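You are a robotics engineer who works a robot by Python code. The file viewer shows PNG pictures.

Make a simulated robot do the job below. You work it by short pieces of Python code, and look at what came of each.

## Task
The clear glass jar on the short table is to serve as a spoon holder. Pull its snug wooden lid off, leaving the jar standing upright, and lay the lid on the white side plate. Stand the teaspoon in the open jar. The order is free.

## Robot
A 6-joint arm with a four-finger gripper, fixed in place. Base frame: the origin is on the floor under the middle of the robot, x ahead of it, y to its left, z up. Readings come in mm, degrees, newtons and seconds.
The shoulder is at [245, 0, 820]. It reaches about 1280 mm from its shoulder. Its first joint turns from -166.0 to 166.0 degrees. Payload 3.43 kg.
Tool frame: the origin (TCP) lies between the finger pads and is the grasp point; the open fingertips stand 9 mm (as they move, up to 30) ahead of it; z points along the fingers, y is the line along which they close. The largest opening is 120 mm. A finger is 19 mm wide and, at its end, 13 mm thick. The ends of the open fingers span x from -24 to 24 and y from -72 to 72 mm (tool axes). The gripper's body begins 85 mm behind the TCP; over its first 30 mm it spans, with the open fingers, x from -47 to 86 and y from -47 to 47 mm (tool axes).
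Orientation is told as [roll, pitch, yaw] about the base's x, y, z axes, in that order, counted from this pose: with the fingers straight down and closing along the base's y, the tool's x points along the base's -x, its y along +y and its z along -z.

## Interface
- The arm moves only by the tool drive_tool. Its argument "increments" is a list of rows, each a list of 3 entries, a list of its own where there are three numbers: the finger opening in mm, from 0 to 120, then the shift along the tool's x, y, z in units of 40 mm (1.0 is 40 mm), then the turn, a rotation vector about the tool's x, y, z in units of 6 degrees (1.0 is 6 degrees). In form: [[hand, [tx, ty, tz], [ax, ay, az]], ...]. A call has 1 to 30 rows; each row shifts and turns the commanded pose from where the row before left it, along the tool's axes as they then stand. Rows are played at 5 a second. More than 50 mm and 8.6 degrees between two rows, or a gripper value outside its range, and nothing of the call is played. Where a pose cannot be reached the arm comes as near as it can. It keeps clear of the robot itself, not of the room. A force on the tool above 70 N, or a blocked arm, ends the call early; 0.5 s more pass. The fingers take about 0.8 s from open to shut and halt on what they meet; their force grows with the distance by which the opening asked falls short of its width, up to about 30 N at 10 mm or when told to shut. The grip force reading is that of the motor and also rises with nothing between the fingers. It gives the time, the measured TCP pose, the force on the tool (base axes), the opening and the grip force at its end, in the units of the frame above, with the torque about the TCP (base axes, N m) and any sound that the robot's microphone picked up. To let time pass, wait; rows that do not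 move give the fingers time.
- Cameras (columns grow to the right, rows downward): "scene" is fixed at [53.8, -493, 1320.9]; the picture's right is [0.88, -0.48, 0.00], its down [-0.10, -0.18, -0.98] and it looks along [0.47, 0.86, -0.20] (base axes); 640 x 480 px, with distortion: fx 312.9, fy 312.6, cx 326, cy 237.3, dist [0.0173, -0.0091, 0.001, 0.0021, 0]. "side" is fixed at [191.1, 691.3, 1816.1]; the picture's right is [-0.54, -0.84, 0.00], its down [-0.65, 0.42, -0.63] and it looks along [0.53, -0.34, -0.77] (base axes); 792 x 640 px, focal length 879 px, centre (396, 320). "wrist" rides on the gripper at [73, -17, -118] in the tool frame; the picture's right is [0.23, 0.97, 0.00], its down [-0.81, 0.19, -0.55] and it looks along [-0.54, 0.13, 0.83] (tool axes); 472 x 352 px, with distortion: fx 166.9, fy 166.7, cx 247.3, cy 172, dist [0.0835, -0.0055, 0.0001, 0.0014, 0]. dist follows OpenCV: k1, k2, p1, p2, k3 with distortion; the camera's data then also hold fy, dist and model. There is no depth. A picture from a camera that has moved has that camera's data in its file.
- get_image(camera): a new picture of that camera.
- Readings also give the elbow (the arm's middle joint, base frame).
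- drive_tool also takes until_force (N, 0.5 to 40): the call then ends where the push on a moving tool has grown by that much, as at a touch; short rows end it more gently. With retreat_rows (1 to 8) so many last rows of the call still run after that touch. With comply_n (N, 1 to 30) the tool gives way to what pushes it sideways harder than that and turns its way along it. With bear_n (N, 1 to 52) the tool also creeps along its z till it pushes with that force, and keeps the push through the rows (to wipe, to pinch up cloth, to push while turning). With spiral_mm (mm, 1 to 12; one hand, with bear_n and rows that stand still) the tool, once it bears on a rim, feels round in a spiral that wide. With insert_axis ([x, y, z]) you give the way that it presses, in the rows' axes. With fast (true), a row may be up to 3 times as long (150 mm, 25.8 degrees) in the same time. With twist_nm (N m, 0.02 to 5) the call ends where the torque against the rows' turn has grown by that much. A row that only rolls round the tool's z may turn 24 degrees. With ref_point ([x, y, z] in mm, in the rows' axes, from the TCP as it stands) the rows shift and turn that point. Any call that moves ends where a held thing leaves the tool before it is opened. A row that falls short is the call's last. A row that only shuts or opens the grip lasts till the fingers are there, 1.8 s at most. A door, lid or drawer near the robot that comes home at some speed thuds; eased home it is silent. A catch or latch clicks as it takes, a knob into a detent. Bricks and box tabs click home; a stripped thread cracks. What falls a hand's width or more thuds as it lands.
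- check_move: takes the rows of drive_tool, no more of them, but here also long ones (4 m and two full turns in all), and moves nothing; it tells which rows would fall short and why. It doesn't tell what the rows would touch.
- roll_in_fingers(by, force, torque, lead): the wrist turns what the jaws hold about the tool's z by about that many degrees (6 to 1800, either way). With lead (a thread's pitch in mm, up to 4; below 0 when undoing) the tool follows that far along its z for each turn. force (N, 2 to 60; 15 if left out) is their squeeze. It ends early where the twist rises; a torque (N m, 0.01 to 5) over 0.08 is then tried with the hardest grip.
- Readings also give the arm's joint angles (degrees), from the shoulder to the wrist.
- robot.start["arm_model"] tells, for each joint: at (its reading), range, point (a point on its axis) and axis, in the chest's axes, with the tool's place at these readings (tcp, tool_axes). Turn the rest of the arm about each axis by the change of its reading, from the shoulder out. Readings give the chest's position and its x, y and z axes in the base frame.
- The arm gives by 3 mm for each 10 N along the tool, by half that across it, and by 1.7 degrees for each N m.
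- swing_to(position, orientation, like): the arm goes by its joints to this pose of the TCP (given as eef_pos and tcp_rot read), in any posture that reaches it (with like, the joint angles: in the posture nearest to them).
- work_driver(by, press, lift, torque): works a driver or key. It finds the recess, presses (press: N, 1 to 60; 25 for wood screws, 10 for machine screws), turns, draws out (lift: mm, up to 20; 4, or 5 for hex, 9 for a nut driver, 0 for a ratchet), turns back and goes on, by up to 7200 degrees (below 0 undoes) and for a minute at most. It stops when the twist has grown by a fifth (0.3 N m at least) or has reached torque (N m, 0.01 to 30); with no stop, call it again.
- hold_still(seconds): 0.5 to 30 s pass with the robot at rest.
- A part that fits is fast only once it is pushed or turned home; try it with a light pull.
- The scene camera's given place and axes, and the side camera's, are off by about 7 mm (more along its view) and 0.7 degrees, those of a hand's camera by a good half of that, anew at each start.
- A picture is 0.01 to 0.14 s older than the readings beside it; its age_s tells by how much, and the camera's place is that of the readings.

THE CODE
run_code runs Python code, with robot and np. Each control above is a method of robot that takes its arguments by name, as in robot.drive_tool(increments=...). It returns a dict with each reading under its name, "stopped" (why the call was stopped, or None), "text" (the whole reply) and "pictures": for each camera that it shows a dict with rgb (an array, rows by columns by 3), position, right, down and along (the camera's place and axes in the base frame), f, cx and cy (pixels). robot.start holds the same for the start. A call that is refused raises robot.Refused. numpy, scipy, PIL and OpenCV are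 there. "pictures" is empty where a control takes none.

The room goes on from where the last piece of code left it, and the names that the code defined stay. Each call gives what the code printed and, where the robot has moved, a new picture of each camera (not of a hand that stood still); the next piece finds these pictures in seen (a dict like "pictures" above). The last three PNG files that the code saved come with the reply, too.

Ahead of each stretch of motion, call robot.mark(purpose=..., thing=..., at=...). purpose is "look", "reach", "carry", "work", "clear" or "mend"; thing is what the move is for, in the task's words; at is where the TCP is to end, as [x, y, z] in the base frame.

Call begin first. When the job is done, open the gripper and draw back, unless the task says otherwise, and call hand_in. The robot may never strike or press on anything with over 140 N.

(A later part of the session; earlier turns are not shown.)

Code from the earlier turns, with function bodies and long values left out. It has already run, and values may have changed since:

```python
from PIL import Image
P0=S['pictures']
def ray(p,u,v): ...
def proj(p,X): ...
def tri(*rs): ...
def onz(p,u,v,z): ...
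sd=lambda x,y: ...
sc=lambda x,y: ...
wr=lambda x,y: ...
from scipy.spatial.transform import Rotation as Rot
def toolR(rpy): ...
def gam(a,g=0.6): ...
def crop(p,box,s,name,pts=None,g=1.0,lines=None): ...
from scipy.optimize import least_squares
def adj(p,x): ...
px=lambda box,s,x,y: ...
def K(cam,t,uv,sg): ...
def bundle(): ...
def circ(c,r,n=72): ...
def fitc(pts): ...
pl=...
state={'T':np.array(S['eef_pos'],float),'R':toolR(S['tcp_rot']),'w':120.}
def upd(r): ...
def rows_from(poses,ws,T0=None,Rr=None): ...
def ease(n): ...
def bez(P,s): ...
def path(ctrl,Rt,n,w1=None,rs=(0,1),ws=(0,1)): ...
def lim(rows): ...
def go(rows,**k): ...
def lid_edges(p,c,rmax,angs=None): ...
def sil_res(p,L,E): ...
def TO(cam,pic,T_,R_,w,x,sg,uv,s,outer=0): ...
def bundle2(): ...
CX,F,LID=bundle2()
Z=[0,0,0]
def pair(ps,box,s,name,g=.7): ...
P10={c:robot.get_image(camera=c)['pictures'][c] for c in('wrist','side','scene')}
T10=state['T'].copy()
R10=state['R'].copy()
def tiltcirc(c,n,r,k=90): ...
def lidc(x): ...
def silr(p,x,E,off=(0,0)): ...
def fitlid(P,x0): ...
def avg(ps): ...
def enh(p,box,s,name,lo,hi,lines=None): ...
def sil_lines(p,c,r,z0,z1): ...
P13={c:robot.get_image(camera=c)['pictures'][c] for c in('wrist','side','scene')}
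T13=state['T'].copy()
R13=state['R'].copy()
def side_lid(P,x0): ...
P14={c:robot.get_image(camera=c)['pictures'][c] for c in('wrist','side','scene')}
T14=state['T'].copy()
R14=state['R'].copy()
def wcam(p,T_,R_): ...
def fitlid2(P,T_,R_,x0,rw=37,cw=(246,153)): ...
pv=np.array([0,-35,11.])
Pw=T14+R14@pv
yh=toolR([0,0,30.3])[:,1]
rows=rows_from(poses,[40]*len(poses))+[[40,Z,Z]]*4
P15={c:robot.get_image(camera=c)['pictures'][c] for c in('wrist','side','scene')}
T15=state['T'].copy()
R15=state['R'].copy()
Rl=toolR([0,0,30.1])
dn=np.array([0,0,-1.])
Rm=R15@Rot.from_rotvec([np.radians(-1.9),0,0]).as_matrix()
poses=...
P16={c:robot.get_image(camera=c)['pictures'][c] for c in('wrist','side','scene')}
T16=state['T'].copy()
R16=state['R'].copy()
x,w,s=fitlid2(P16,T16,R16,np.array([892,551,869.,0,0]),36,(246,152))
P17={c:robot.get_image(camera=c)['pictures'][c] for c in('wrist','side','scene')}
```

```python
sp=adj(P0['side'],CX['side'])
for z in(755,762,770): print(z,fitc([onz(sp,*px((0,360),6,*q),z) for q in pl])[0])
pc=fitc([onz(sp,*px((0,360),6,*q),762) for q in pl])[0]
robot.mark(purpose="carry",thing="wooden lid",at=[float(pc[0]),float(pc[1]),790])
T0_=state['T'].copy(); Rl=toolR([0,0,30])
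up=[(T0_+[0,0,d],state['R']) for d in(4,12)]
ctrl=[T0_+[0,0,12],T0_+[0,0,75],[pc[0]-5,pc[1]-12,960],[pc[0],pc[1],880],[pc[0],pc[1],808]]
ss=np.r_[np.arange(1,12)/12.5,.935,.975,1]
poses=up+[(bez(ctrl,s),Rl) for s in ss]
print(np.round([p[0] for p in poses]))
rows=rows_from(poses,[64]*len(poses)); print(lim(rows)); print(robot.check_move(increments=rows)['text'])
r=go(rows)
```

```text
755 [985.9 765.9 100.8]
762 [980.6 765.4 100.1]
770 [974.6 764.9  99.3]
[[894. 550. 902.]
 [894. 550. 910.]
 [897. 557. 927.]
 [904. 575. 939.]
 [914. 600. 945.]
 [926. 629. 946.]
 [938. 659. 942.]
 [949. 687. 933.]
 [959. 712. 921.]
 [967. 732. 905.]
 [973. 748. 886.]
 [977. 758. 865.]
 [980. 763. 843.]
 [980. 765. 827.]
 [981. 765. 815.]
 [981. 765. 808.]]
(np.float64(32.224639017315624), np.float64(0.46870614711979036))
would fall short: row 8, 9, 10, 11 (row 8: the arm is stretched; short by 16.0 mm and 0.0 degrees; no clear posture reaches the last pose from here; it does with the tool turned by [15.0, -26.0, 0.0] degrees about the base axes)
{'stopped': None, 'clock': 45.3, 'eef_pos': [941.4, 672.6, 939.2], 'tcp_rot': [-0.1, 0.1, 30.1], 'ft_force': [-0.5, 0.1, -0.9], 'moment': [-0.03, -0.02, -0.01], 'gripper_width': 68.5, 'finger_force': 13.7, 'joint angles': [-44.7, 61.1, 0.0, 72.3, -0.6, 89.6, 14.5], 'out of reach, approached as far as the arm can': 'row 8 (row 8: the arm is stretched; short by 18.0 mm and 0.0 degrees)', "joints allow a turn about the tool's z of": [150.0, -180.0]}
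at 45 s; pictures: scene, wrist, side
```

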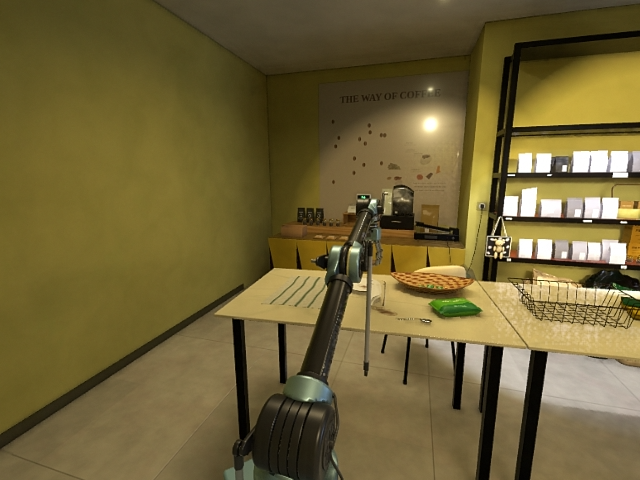

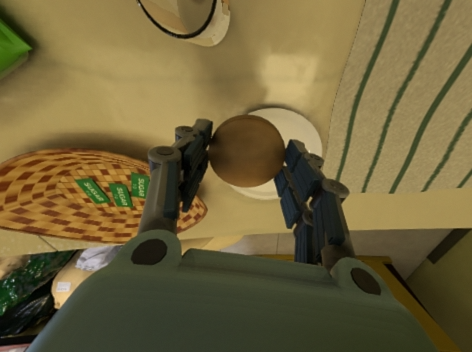

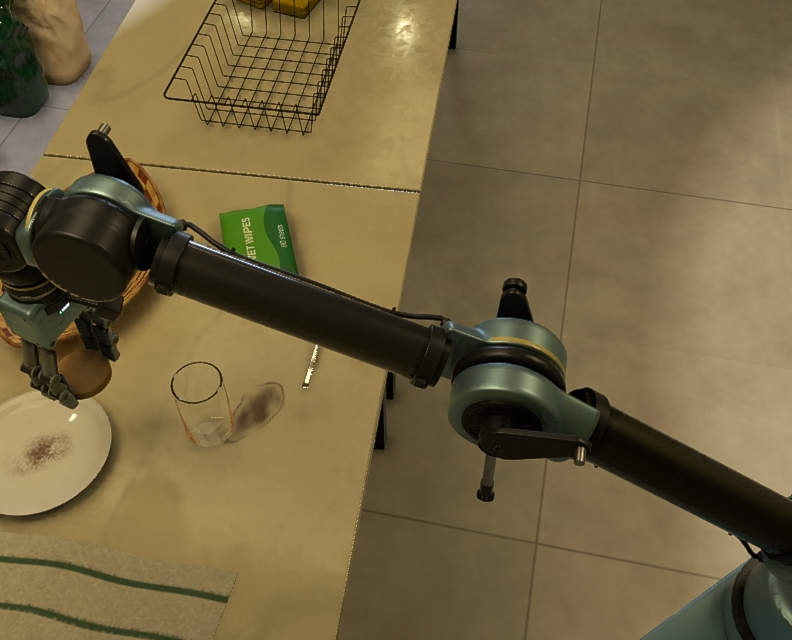

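```python
P18=seen;T18=state['T'].copy();R18=state['R'].copy()
rad=np.array([pc[0]-245,pc[1],0]); print(np.linalg.norm(rad)); rad/=np.linalg.norm(rad); hd=np.degrees(np.arctan2(rad[1],rad[0]))
Rp=toolR([0,-8.5,hd]); Tp=np.array([pc[0],pc[1],807])-rad*(17+6)
rows=path([T18+[12,28,-35],Tp+[-2,-3,45],Tp],Rp,10,rs=(0,.85))
chk=robot.check_move(increments=rows+[[64,list(Rp.T@np.array([0,0,-22.])/40),Z]])['text']; print(Tp,lim(rows),chk)
if chk.startswith('every row'):
    robot.mark(purpose="carry",thing="wooden lid",at=[float(Tp[0]),float(Tp[1]),792])
    r=go(rows)
```

```text
1061.5764315394347
[964.66257006 748.81692649 807.        ] (np.float64(21.3643427630311), np.float64(2.723415566048214)) every row is in reach
{'stopped': None, 'clock': 47.7, 'eef_pos': [965.7, 746.4, 805.9], 'tcp_rot': [-0.1, -8.5, 45.8], 'ft_force': [0.0, 0.7, -0.5], 'moment': [-0.02, 0.01, 0.01], 'gripper_width': 68.5, 'finger_force': 13.2, 'joint angles': [-46.6, 65.2, 0.0, 86.1, -0.6, 80.8, 0.8], "joints allow a turn about the tool's z of": [170.0, -170.0]}
at 48 s; pictures: scene, wrist, side
```

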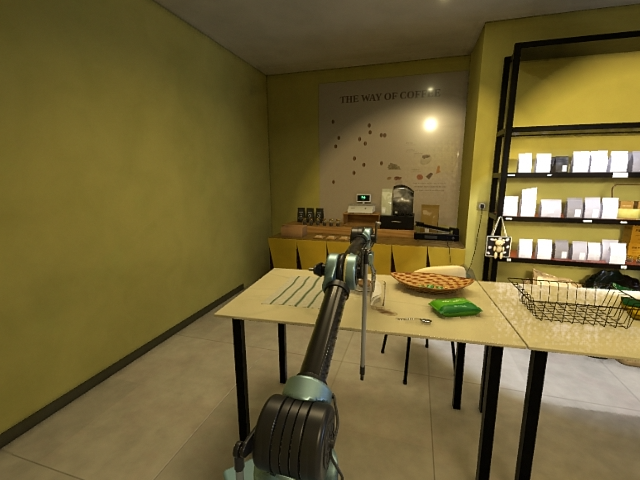

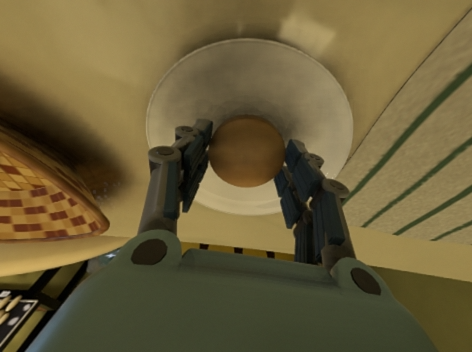

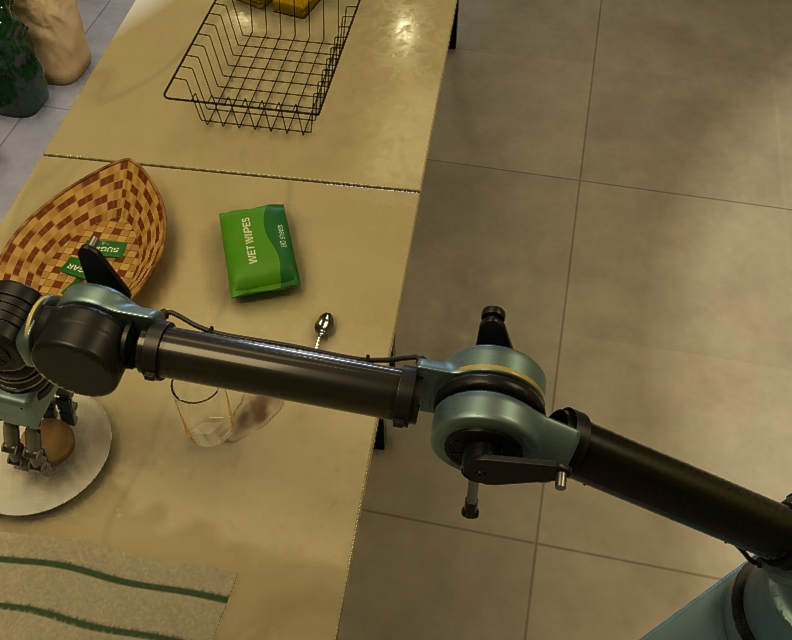

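```python
dv=list(state['R'].T@np.array([0,0,-2.5])/40)
r=go([[64,dv,Z]]*10,until_force=3.5)
P19={c:robot.get_image(camera=c)['pictures'][c] for c in('wrist','side')}
crop(P19['side'],(0,370,130,530),6,'a.png',None,.8)
crop(P19['wrist'],(120,20,380,240),4,'b.png',None,.6)
```

```text
{'stopped': "stopped in row 8: the force on the tool changed by as much as was asked; the commanded pose now lies on the row's line, as far along as the tool got", 'clock': 49.9, 'eef_pos': [965.6, 748.1, 790.9], 'tcp_rot': [-0.1, -8.6, 45.8], 'ft_force': [-0.1, -0.3, 1.6], 'moment': [0.03, -0.06, 0.0], 'gripper_width': 68.5, 'finger_force': 12.9, 'joint angles': [-46.6, 64.8, 0.0, 88.5, -0.7, 80.8, 0.8], "joints allow a turn about the tool's z of": [170.0, -170.0], 'stopped in row 8': "the force on the tool changed by as much as was asked; the commanded pose now lies on the row's line, as far along as the tool got"}
at 50 s; pictures: scene, wrist, side, a.png, b.png
```

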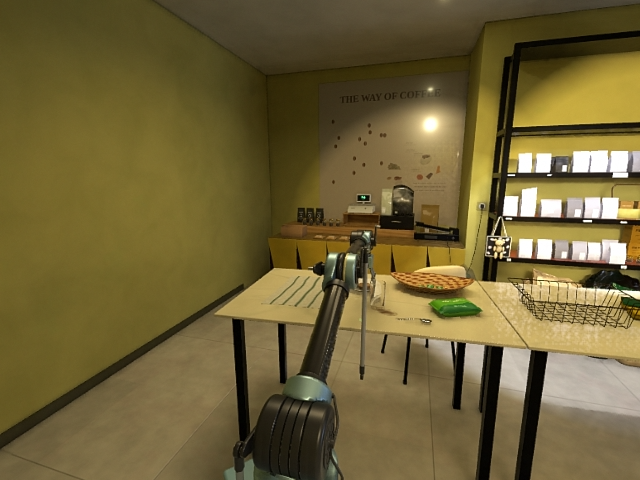

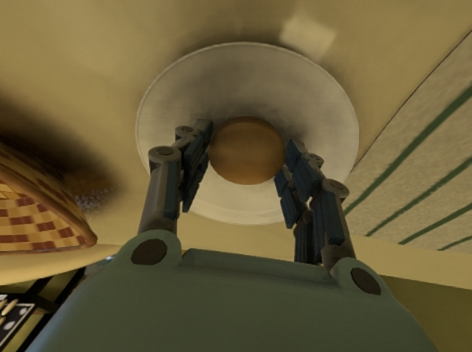

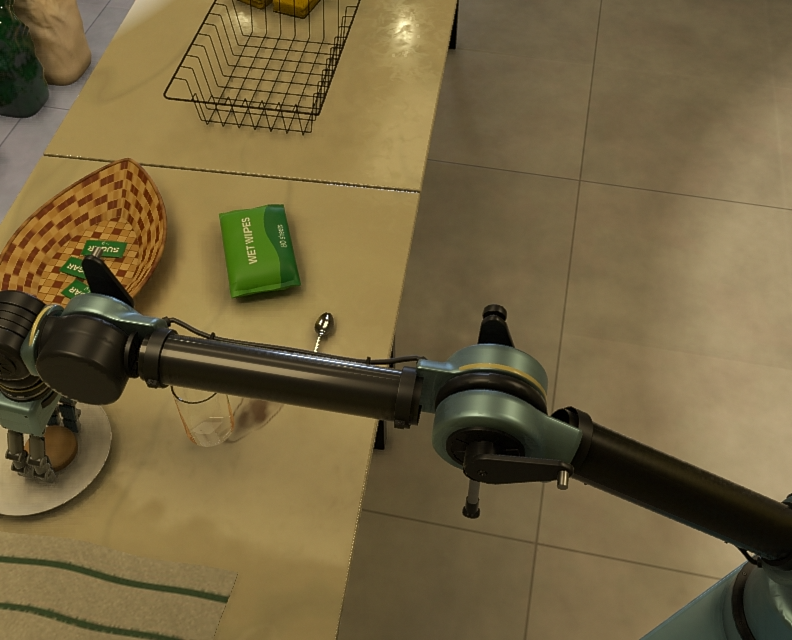

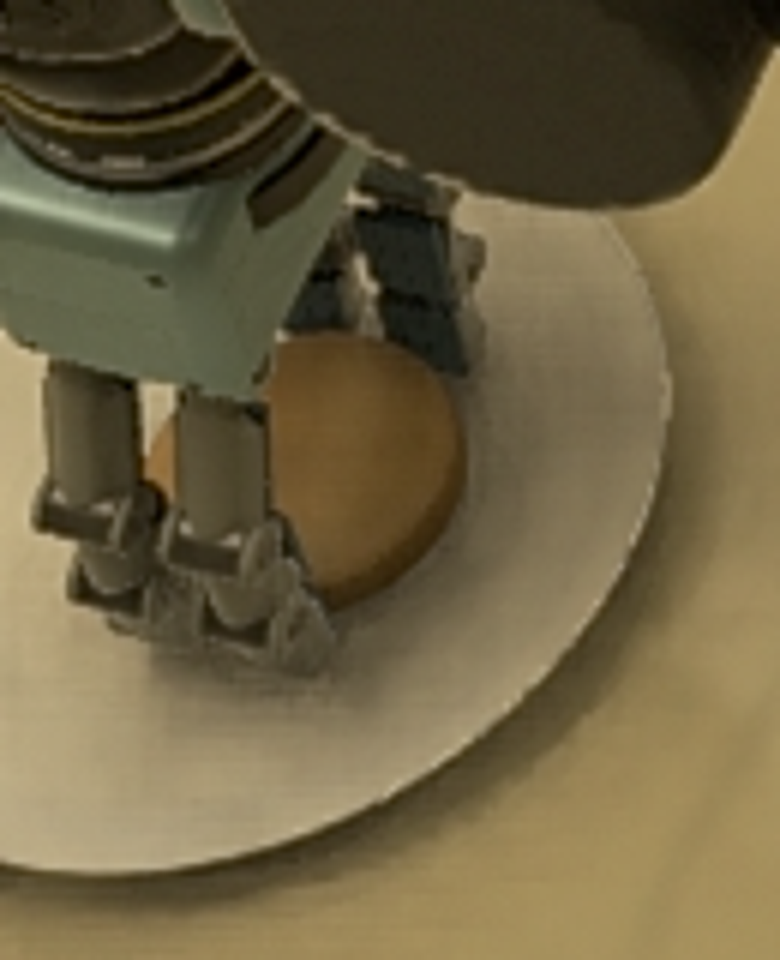

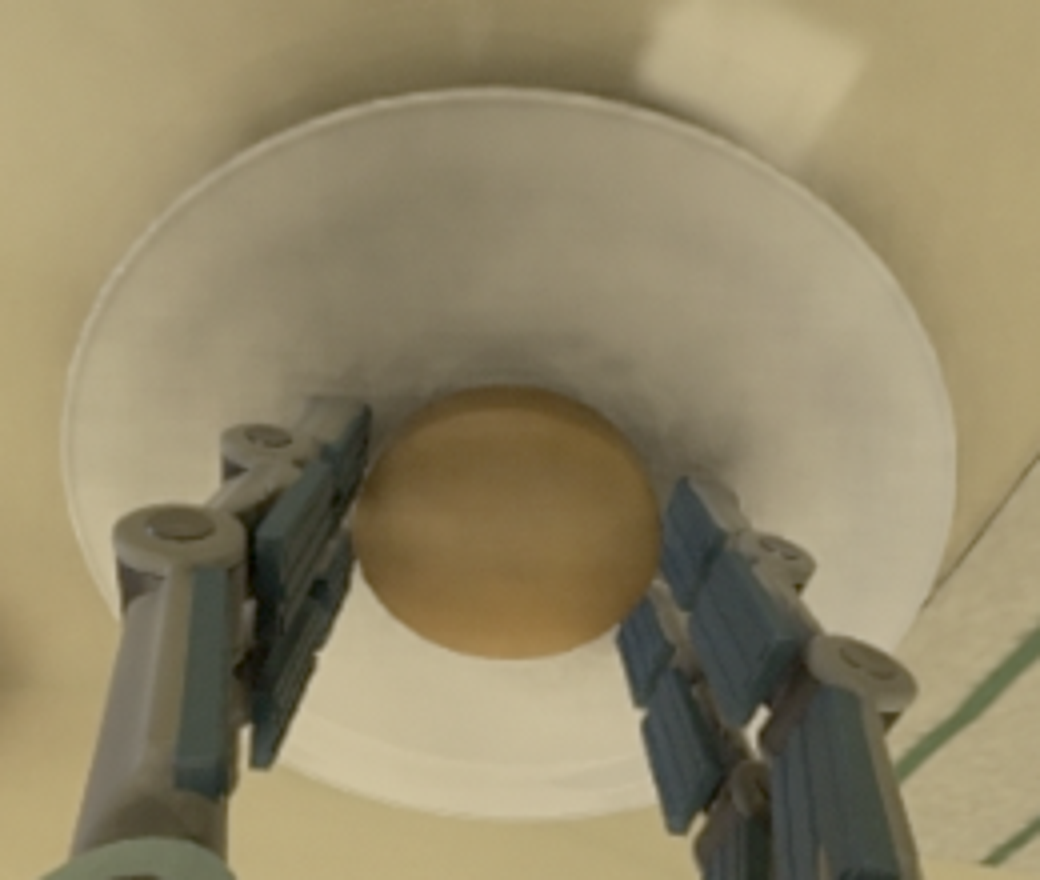

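```python
def stack(items,name):
    ims=[]
    for p,box,s in items:
        im=Image.fromarray(gam(p['rgb'],.8)).crop(box); ims.append(im.resize((im.width*s,im.height*s),Image.BICUBIC))
    o=Image.new('RGB',(max(i.width for i in ims),sum(i.height for i in ims))); y=0
    for i in ims: o.paste(i,(0,y)); y+=i.height
    o.save(name)
stack([(P10['wrist'],(40,0,200,50),8),(P13['wrist'],(30,0,190,50),8)],'a.png')
crop(P0['side'],(290,305,345,395),12,'b.png',None,.8)
crop(P18['side'],(160,350,245,455),10,'c.png',None,.8)
```

```text
at 50 s; pictures: a.png, b.png, c.png
```

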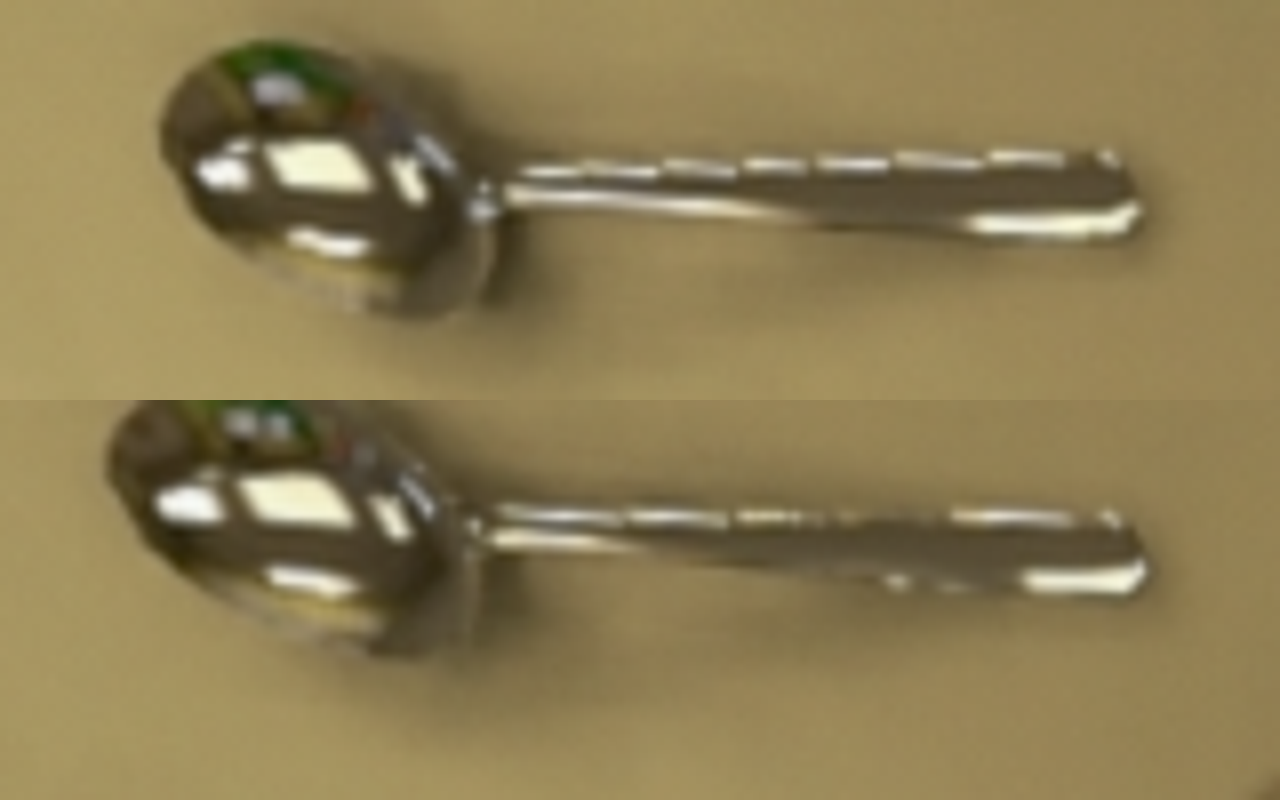

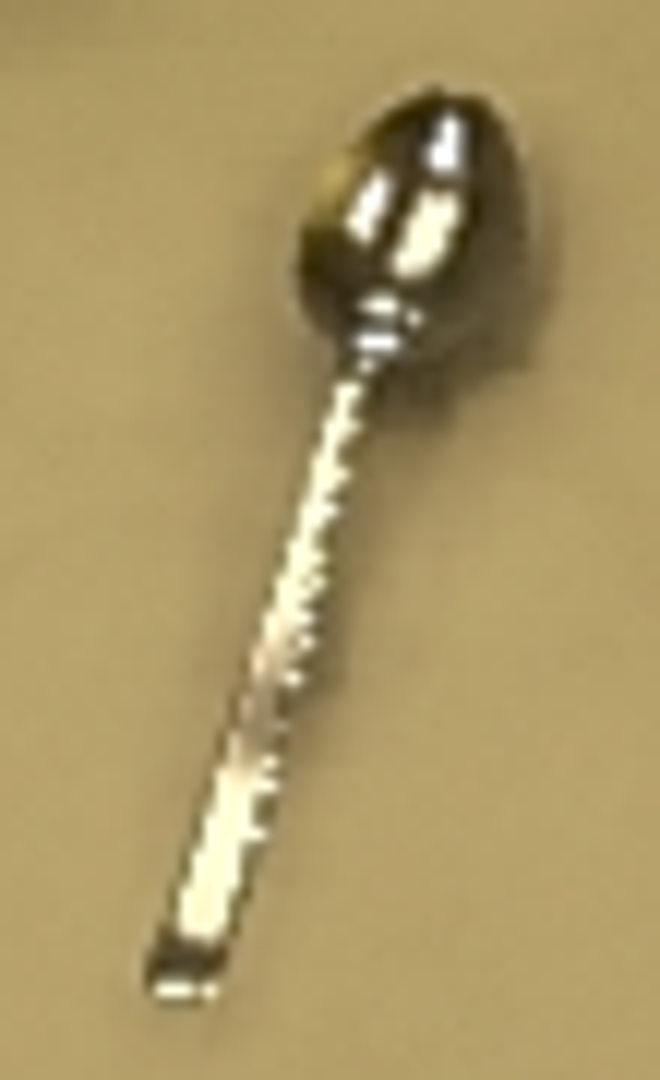

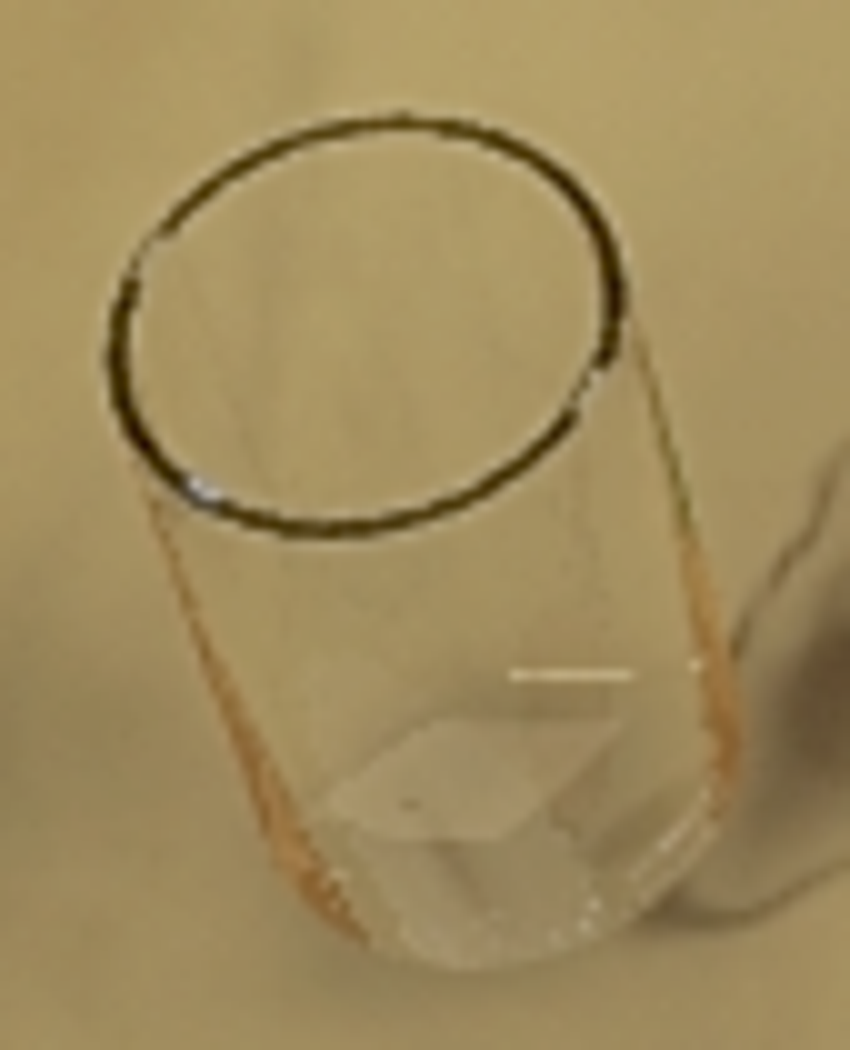

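```python
w10=wcam(P10['wrist'],T10,R10); w13=wcam(P13['wrist'],T13,R13)
Sx=lambda x,y:ray(sp,*px((290,305),12,x,y))
he=tri(Sx(182,1000),ray(w10,*px((40,0),8,1138,195)),ray(w13,*px((30,0),8,1145,155)))
nk=tri(Sx(365,355),ray(w10,*px((40,0),8,495,188)),ray(w13,*px((30,0),8,480,128)))
tp=tri(Sx(460,90),ray(w10,*px((40,0),8,165,115)),ray(w13,*px((30,0),8,110,50)))
print(he,nk,tp)
for q in (nk[0],tp[0]): d=q-he[0]; print(np.degrees(np.arctan2(d[1],d[0])),np.linalg.norm(d))
rim=[(117,360),(130,285),(200,200),(300,140),(400,123),(500,143),(580,200),(614,290),(604,355),(550,438),(450,505),(330,531),(240,515),(150,455)]
JAR=fitc([onz(sp,*px((160,350),10,*q),857.5) for q in rim]); print(JAR); JAR=JAR[0]
# finger linkage from the knuckle discs in the wrist pictures
wc=wcam(P0['wrist'],np.zeros(3),np.eye(3))
def sym(uvL,uvR):
    o=least_squares(lambda x:np.r_[proj(wc,[x[0],-x[1],x[2]])[0]-uvL,proj(wc,[x[0],x[1],x[2]])[0]-uvR],[25,30,-60]); return o.x.round(1),o.fun.round(1)
print('pivot',sym(px((0,60),3,448,575),px((0,60),3,1097,665)))
print('120',sym(px((0,60),3,215,291),px((0,60),3,1215,480)))
print('78.7',sym(px((130,100),5,107,255),px((130,100),5,1088,445)))
print('68.7',sym(px((130,60),5,180,457),px((130,60),5,1030,627)))
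```

```text
(array([879.7, 404.8, 743.3]), [np.float64(0.5), np.float64(0.3), np.float64(0.2)]) (array([945.9, 339.9, 754.2]), [np.float64(0.8), np.float64(0.6), np.float64(0.4)]) (array([967.9, 311.8, 765.5]), [np.float64(1.1), np.float64(1.5), np.float64(0.5)])
-44.431868251842275 93.34484452823304
-46.51741412501216 130.0810516562654
(array([892.4, 550.1,  32.4]), array([-0.1,  0.2, -0.5,  0.1,  0.2, -0. ,  0.1,  0. , -0. , -0.2, -0.1,
        0.2,  0. ,  0.2]))
pivot (array([ 23.9,  31.4, -88.2]), array([-0. ,  0.4,  0.1, -0.4]))
120 (array([ 23.8,  73.4, -55.1]), array([-0.2,  1.1,  0.3, -1.4]))
78.7 (array([ 23.6,  53.5, -38.4]), array([ 0. , -0.2, -0. ,  0.3]))
68.7 (array([ 23.5,  47.7, -36.4]), array([-0. ,  0.2,  0. , -0.2]))
at 50 s; pictures: none, as the robot has not moved
```

```python
Ta=state['T'].copy();Ra=state['R'].copy()
Rs=toolR([0,0,-44.5]); Ts=np.array([879,405.5,800.])
rel=rows_from([(Ta,Ra),(Ta+[0,0,1],Ra),(Ta+[-1,-1,9],Ra),(Ta+[-4,-5,28],Ra)],[82,82,82,82])
Tb=Ta+[-4,-5,28]
ctrl=[Tb,Tb+[-25,-30,130],[900,600,1010],[879,410,960],[879,405.5,890],Ts]
ss=np.r_[np.arange(1,17)/17.6,.955,.985,1]
rv=Rot.from_matrix(Ra.T@Rs).as_rotvec()
poses=[(bez(ctrl,s),Ra@Rot.from_rotvec(rv*np.clip(s/.85,0,1)).as_matrix()) for s in ss]
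ws=[82+(17-82)*np.clip((s-.15)/.4,0,1) for s in ss]
tr=rows_from(poses,ws,Tb,Ra)
print(np.round([[*p[0],np.hypot(*(p[0][:2]-JAR[:2]))] for p in poses]))
chk=robot.check_move(increments=rel+tr)['text']; print(lim(rel+tr),chk)
if chk.startswith('every row'):
    robot.mark(purpose="clear",thing="wooden lid",at=[float(v) for v in Tb])
    r=go(rel)
    robot.mark(purpose="reach",thing="teaspoon",at=[879,405,773])
    r=go(tr)
```

```text
[[954. 732. 854. 192.]
 [946. 716. 883. 174.]
 [938. 695. 908. 152.]
 [930. 670. 928. 126.]
 [922. 642. 942.  97.]
 [915. 612. 952.  66.]
 [908. 581. 956.  35.]
 [902. 550. 956.   9.]
 [896. 521. 952.  30.]
 [891. 493. 945.  57.]
 [887. 469. 933.  82.]
 [884. 448. 919. 102.]
 [882. 431. 902. 119.]
 [881. 419. 883. 131.]
 [880. 411. 862. 139.]
 [879. 407. 839. 144.]
 [879. 406. 820. 145.]
 [879. 406. 807. 145.]
 [879. 406. 800. 145.]]
(np.float64(37.14713395560872), np.float64(6.057018449056482)) every row is in reach
{'stopped': None, 'clock': 51.3, 'eef_pos': [960.6, 743.4, 820.1], 'tcp_rot': [-0.1, -8.5, 45.8], 'ft_force': [0.7, -0.5, 0.5], 'moment': [-0.02, -0.02, 0.03], 'gripper_width': 81.8, 'finger_force': 0.1, 'joint angles': [-46.7, 63.1, 0.0, 86.4, -0.6, 80.9, 0.9], "joints allow a turn about the tool's z of": [170.0, -170.0]}
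{'stopped': None, 'clock': 55.4, 'eef_pos': [878.8, 404.2, 799.5], 'tcp_rot': [0.0, 0.2, -44.2], 'ft_force': [0.2, 0.5, -0.3], 'moment': [0.02, 0.0, 0.04], 'gripper_width': 16.7, 'finger_force': 0.1, 'joint angles': [-33.1, 29.6, 0.0, 116.8, -0.2, 89.4, 77.2], "joints allow a turn about the tool's z of": [90.0, -250.0]}
at 55 s; pictures: scene, wrist, side
```

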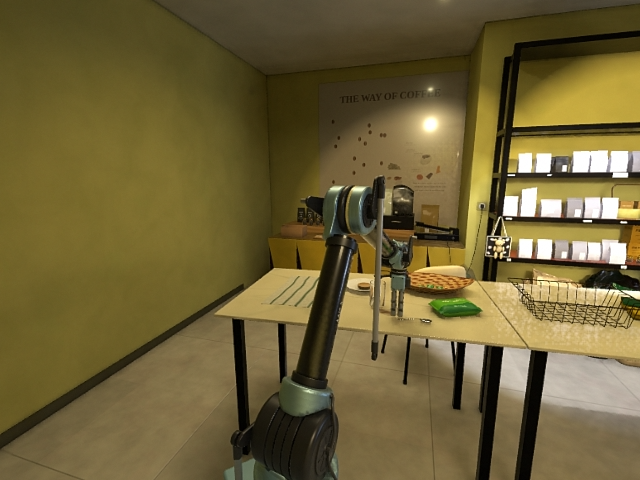

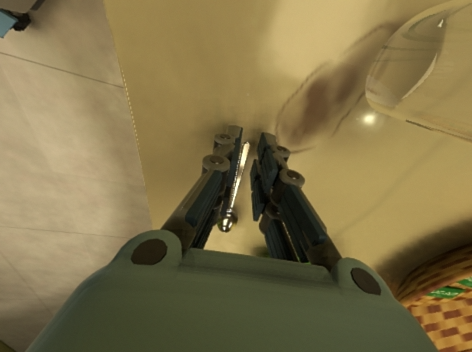

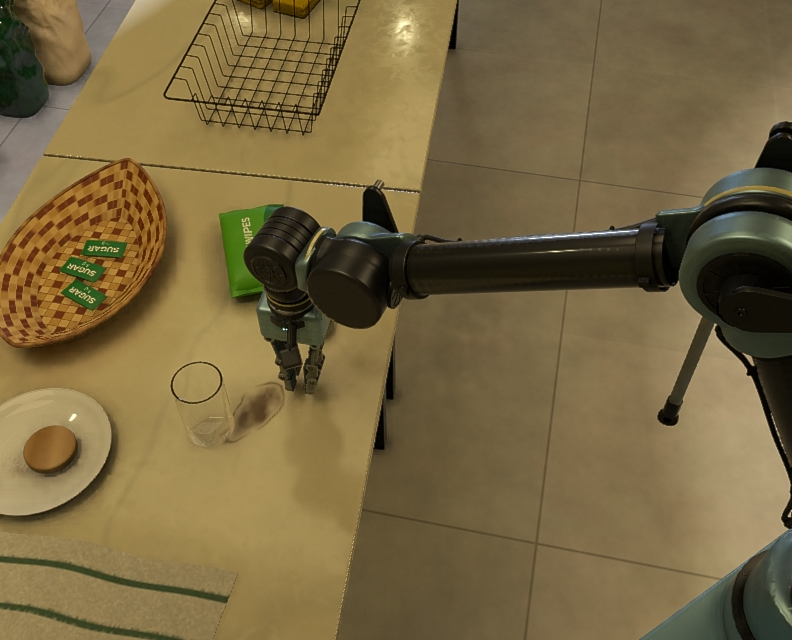

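```python
P20=seen;T20=state['T'].copy();R20=state['R'].copy()
w=wcam(P20['wrist'],T20,R20)
tips=np.array([[x*.98,y,29.2] for x in(-24,-5,5,24) for y in(-9.1,9.1)]);W=T20+tips@R20.T
crop(w,(200,115,290,245),9,'a.png',np.vstack([W,he[0],nk[0]]),.6)
crop(adj(P20['side'],CX['side']),(260,330,345,410),10,'b.png',np.vstack([W,he[0]]),.6)
```

```text
at 55 s; pictures: a.png, b.png
```

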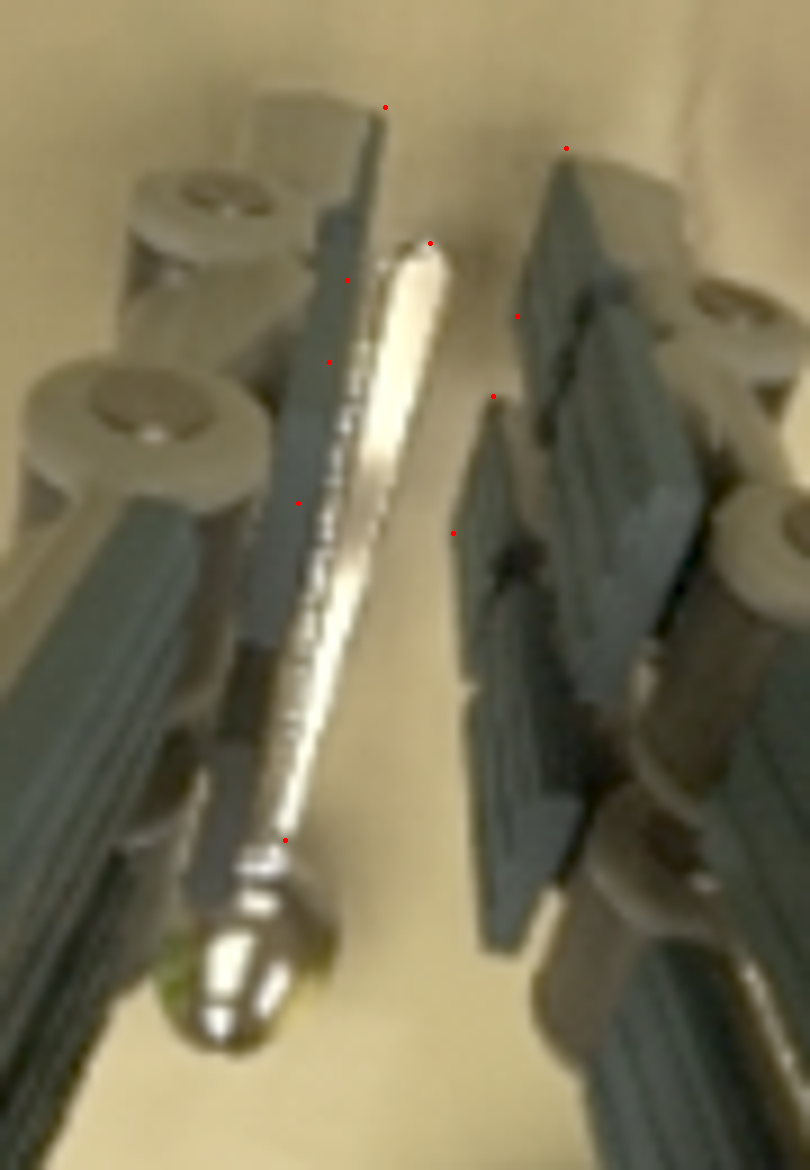

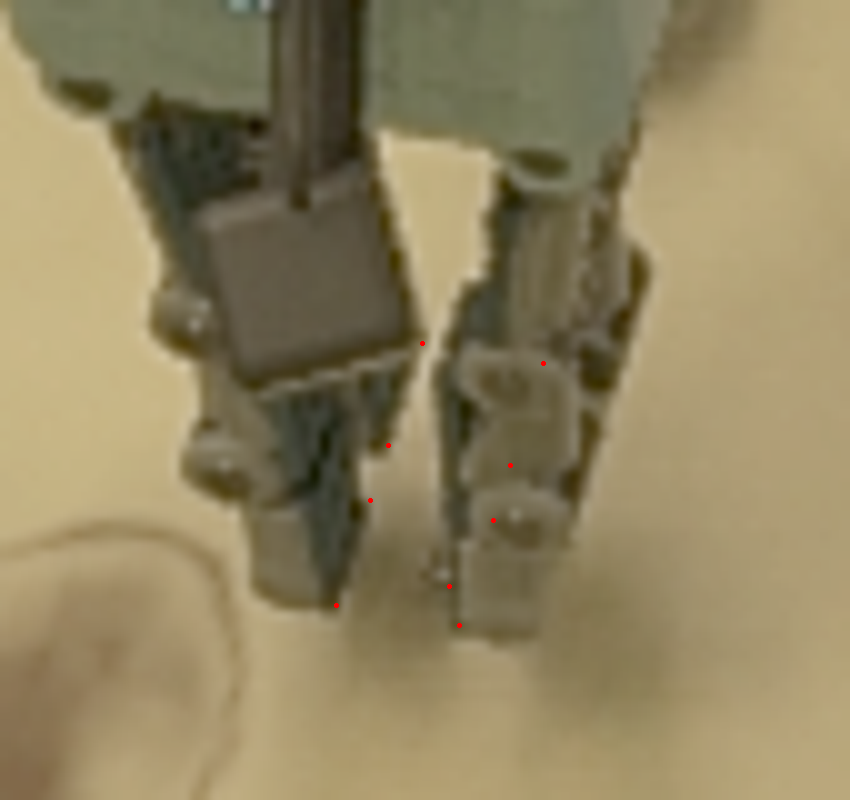

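```python
e=onz(w,*px((200,115),9,417,243),744.5); m=onz(w,*px((200,115),9,377,420),747); n_=onz(w,*px((200,115),9,272,840),754); t_=onz(w,*px((200,115),9,222,1052),756)
for q in(e,m,n_,t_): print(q.round(1),(R20.T@(q-T20)).round(1))
et=R20.T@(e-T20); mt=R20.T@(m-T20)
dx=et[0]+0.5; dy=(et[1]+mt[1])/2
r=go([[17,[dx/80,dy/80,9/40],Z],[17,[dx/80,dy/80,9/40],Z],[17,[0,0,4/40],Z]])
r=go([[17,[0,0,1.5/40],Z]]*9,until_force=3.5)
r=upd(robot.hold_still(seconds=.5))
P21={c:robot.get_image(camera=c)['pictures'][c] for c in('wrist','side')}
crop(P21['wrist'],(200,115,290,255),8,'a.png',None,.6)
```

```text
[878.4 403.6 744.5] [-0.3 -0.7 55. ]
[895.5 387.3 747. ] [-23.9  -0.5  52.4]
[944.9 338.1 754. ] [-93.6  -1.3  45.2]
[978.6 305.7 756. ] [-140.4   -1.1   43. ]
{'stopped': None, 'clock': 56.4, 'eef_pos': [877.3, 405.5, 778.9], 'tcp_rot': [0.0, 0.2, -44.2], 'ft_force': [-2.9, -0.1, 7.3], 'moment': [-0.06, -0.02, -0.03], 'gripper_width': 16.7, 'finger_force': 0.4, 'joint angles': [-33.2, 30.7, 0.0, 119.1, -0.3, 89.4, 77.3], "joints allow a turn about the tool's z of": [90.0, -250.0]}
{'stopped': "stopped in row 2: the force on the tool changed by as much as was asked; the commanded pose now lies on the row's line, as far along as the tool got", 'clock': 57.4, 'eef_pos': [877.3, 406.0, 778.9], 'tcp_rot': [0.0, 0.1, -44.2], 'ft_force': [0.4, 0.1, 0.8], 'moment': [-0.02, -0.01, 0.02], 'gripper_width': 16.7, 'finger_force': 0.0, 'joint angles': [-33.2, 30.7, 0.0, 119.0, -0.3, 89.4, 77.4], "joints allow a turn about the tool's z of": [90.0, -250.0], 'stopped in row 2': "the force on the tool changed by as much as was asked; the commanded pose now lies on the row's line, as far along as the tool got"}
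{'stopped': None, 'clock': 57.9, 'eef_pos': [877.3, 406.0, 778.9], 'tcp_rot': [0.0, 0.2, -44.2], 'ft_force': [-0.4, 0.3, 0.9], 'mean force': [-0.29, 0.07, 1.29], 'moment': [-0.03, -0.02, 0.01], 'gripper_width': 16.7, 'finger_force': 0.0, 'joint angles': [-33.2, 30.7, 0.0, 119.0, -0.3, 89.4, 77.4]}
at 58 s; pictures: scene, wrist, side, a.png
```

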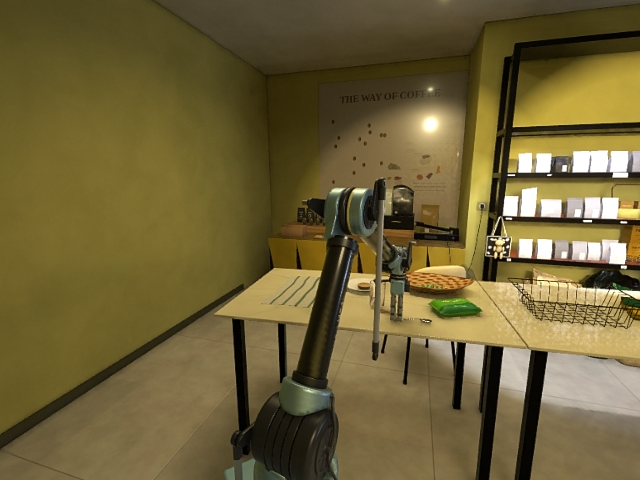

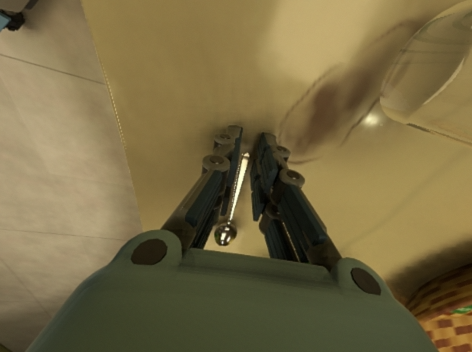

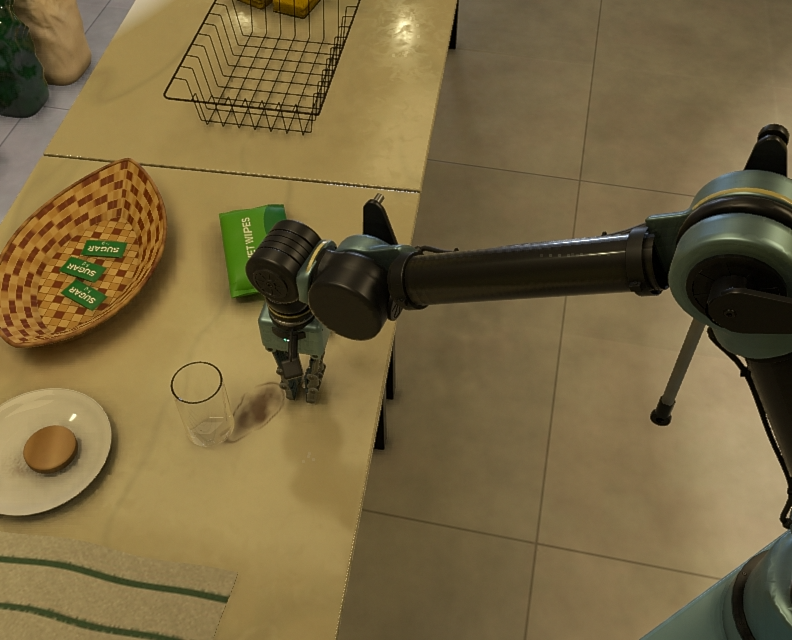

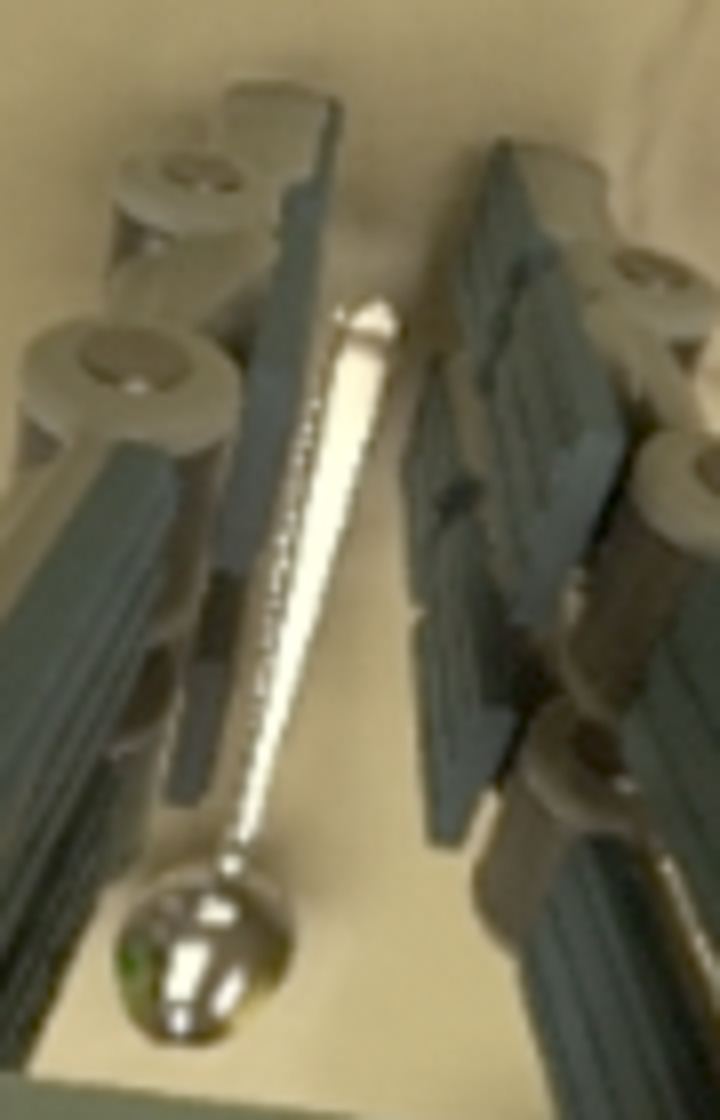

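```python
T21=state['T'].copy();R21=state['R'].copy()
w=wcam(P21['wrist'],np.zeros(3),np.eye(3))
for q,z in(((372,298),27.5),((330,500),25),((232,860),19),((178,1045),17)): print(onz(w,*px((200,115),8,*q),z).round(1))
r=go([[17,[0,0,.8/40],Z],[0,Z,Z],[0,Z,Z]])
robot.mark(purpose="carry",thing="teaspoon",at=[892,550,888])
r=go([[0,[0,0,-d/40],Z] for d in(3,7,10,8)])
P22={c:robot.get_image(camera=c)['pictures'][c] for c in('wrist','side','scene')}
crop(P22['wrist'],(200,115,290,255),8,'a.png',None,.6)
crop(P22['scene'],(360,275,450,335),10,'b.png',None,.8)
```

```text
[ 1.2 -0.7 27.5]
[-26.8   0.2  25. ]
[-90.   -1.1  19. ]
[-133.4   -2.2   17. ]
{'stopped': None, 'clock': 58.9, 'eef_pos': [878.9, 404.4, 779.7], 'tcp_rot': [-0.1, 0.2, -44.2], 'ft_force': [-0.1, 0.4, 0.7], 'mean force': [-0.25, 0.09, 1.18], 'moment': [-0.01, 0.04, -0.02], 'gripper_width': 8.8, 'finger_force': 29.2, 'joint angles': [-33.1, 30.8, 0.0, 119.1, -0.2, 89.5, 77.3], "joints allow a turn about the tool's z of": [90.0, -250.0]}
{'stopped': None, 'clock': 60.1, 'eef_pos': [879.3, 405.7, 806.5], 'tcp_rot': [-0.1, 0.2, -44.2], 'ft_force': [1.3, -0.6, 0.5], 'moment': [0.0, 0.03, 0.01], 'gripper_width': 8.8, 'finger_force': 30.2, 'joint angles': [-33.1, 29.4, 0.0, 116.0, -0.2, 89.5, 77.3], "joints allow a turn about the tool's z of": [90.0, -250.0]}
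at 60 s; pictures: scene, wrist, side, a.png, b.png
```

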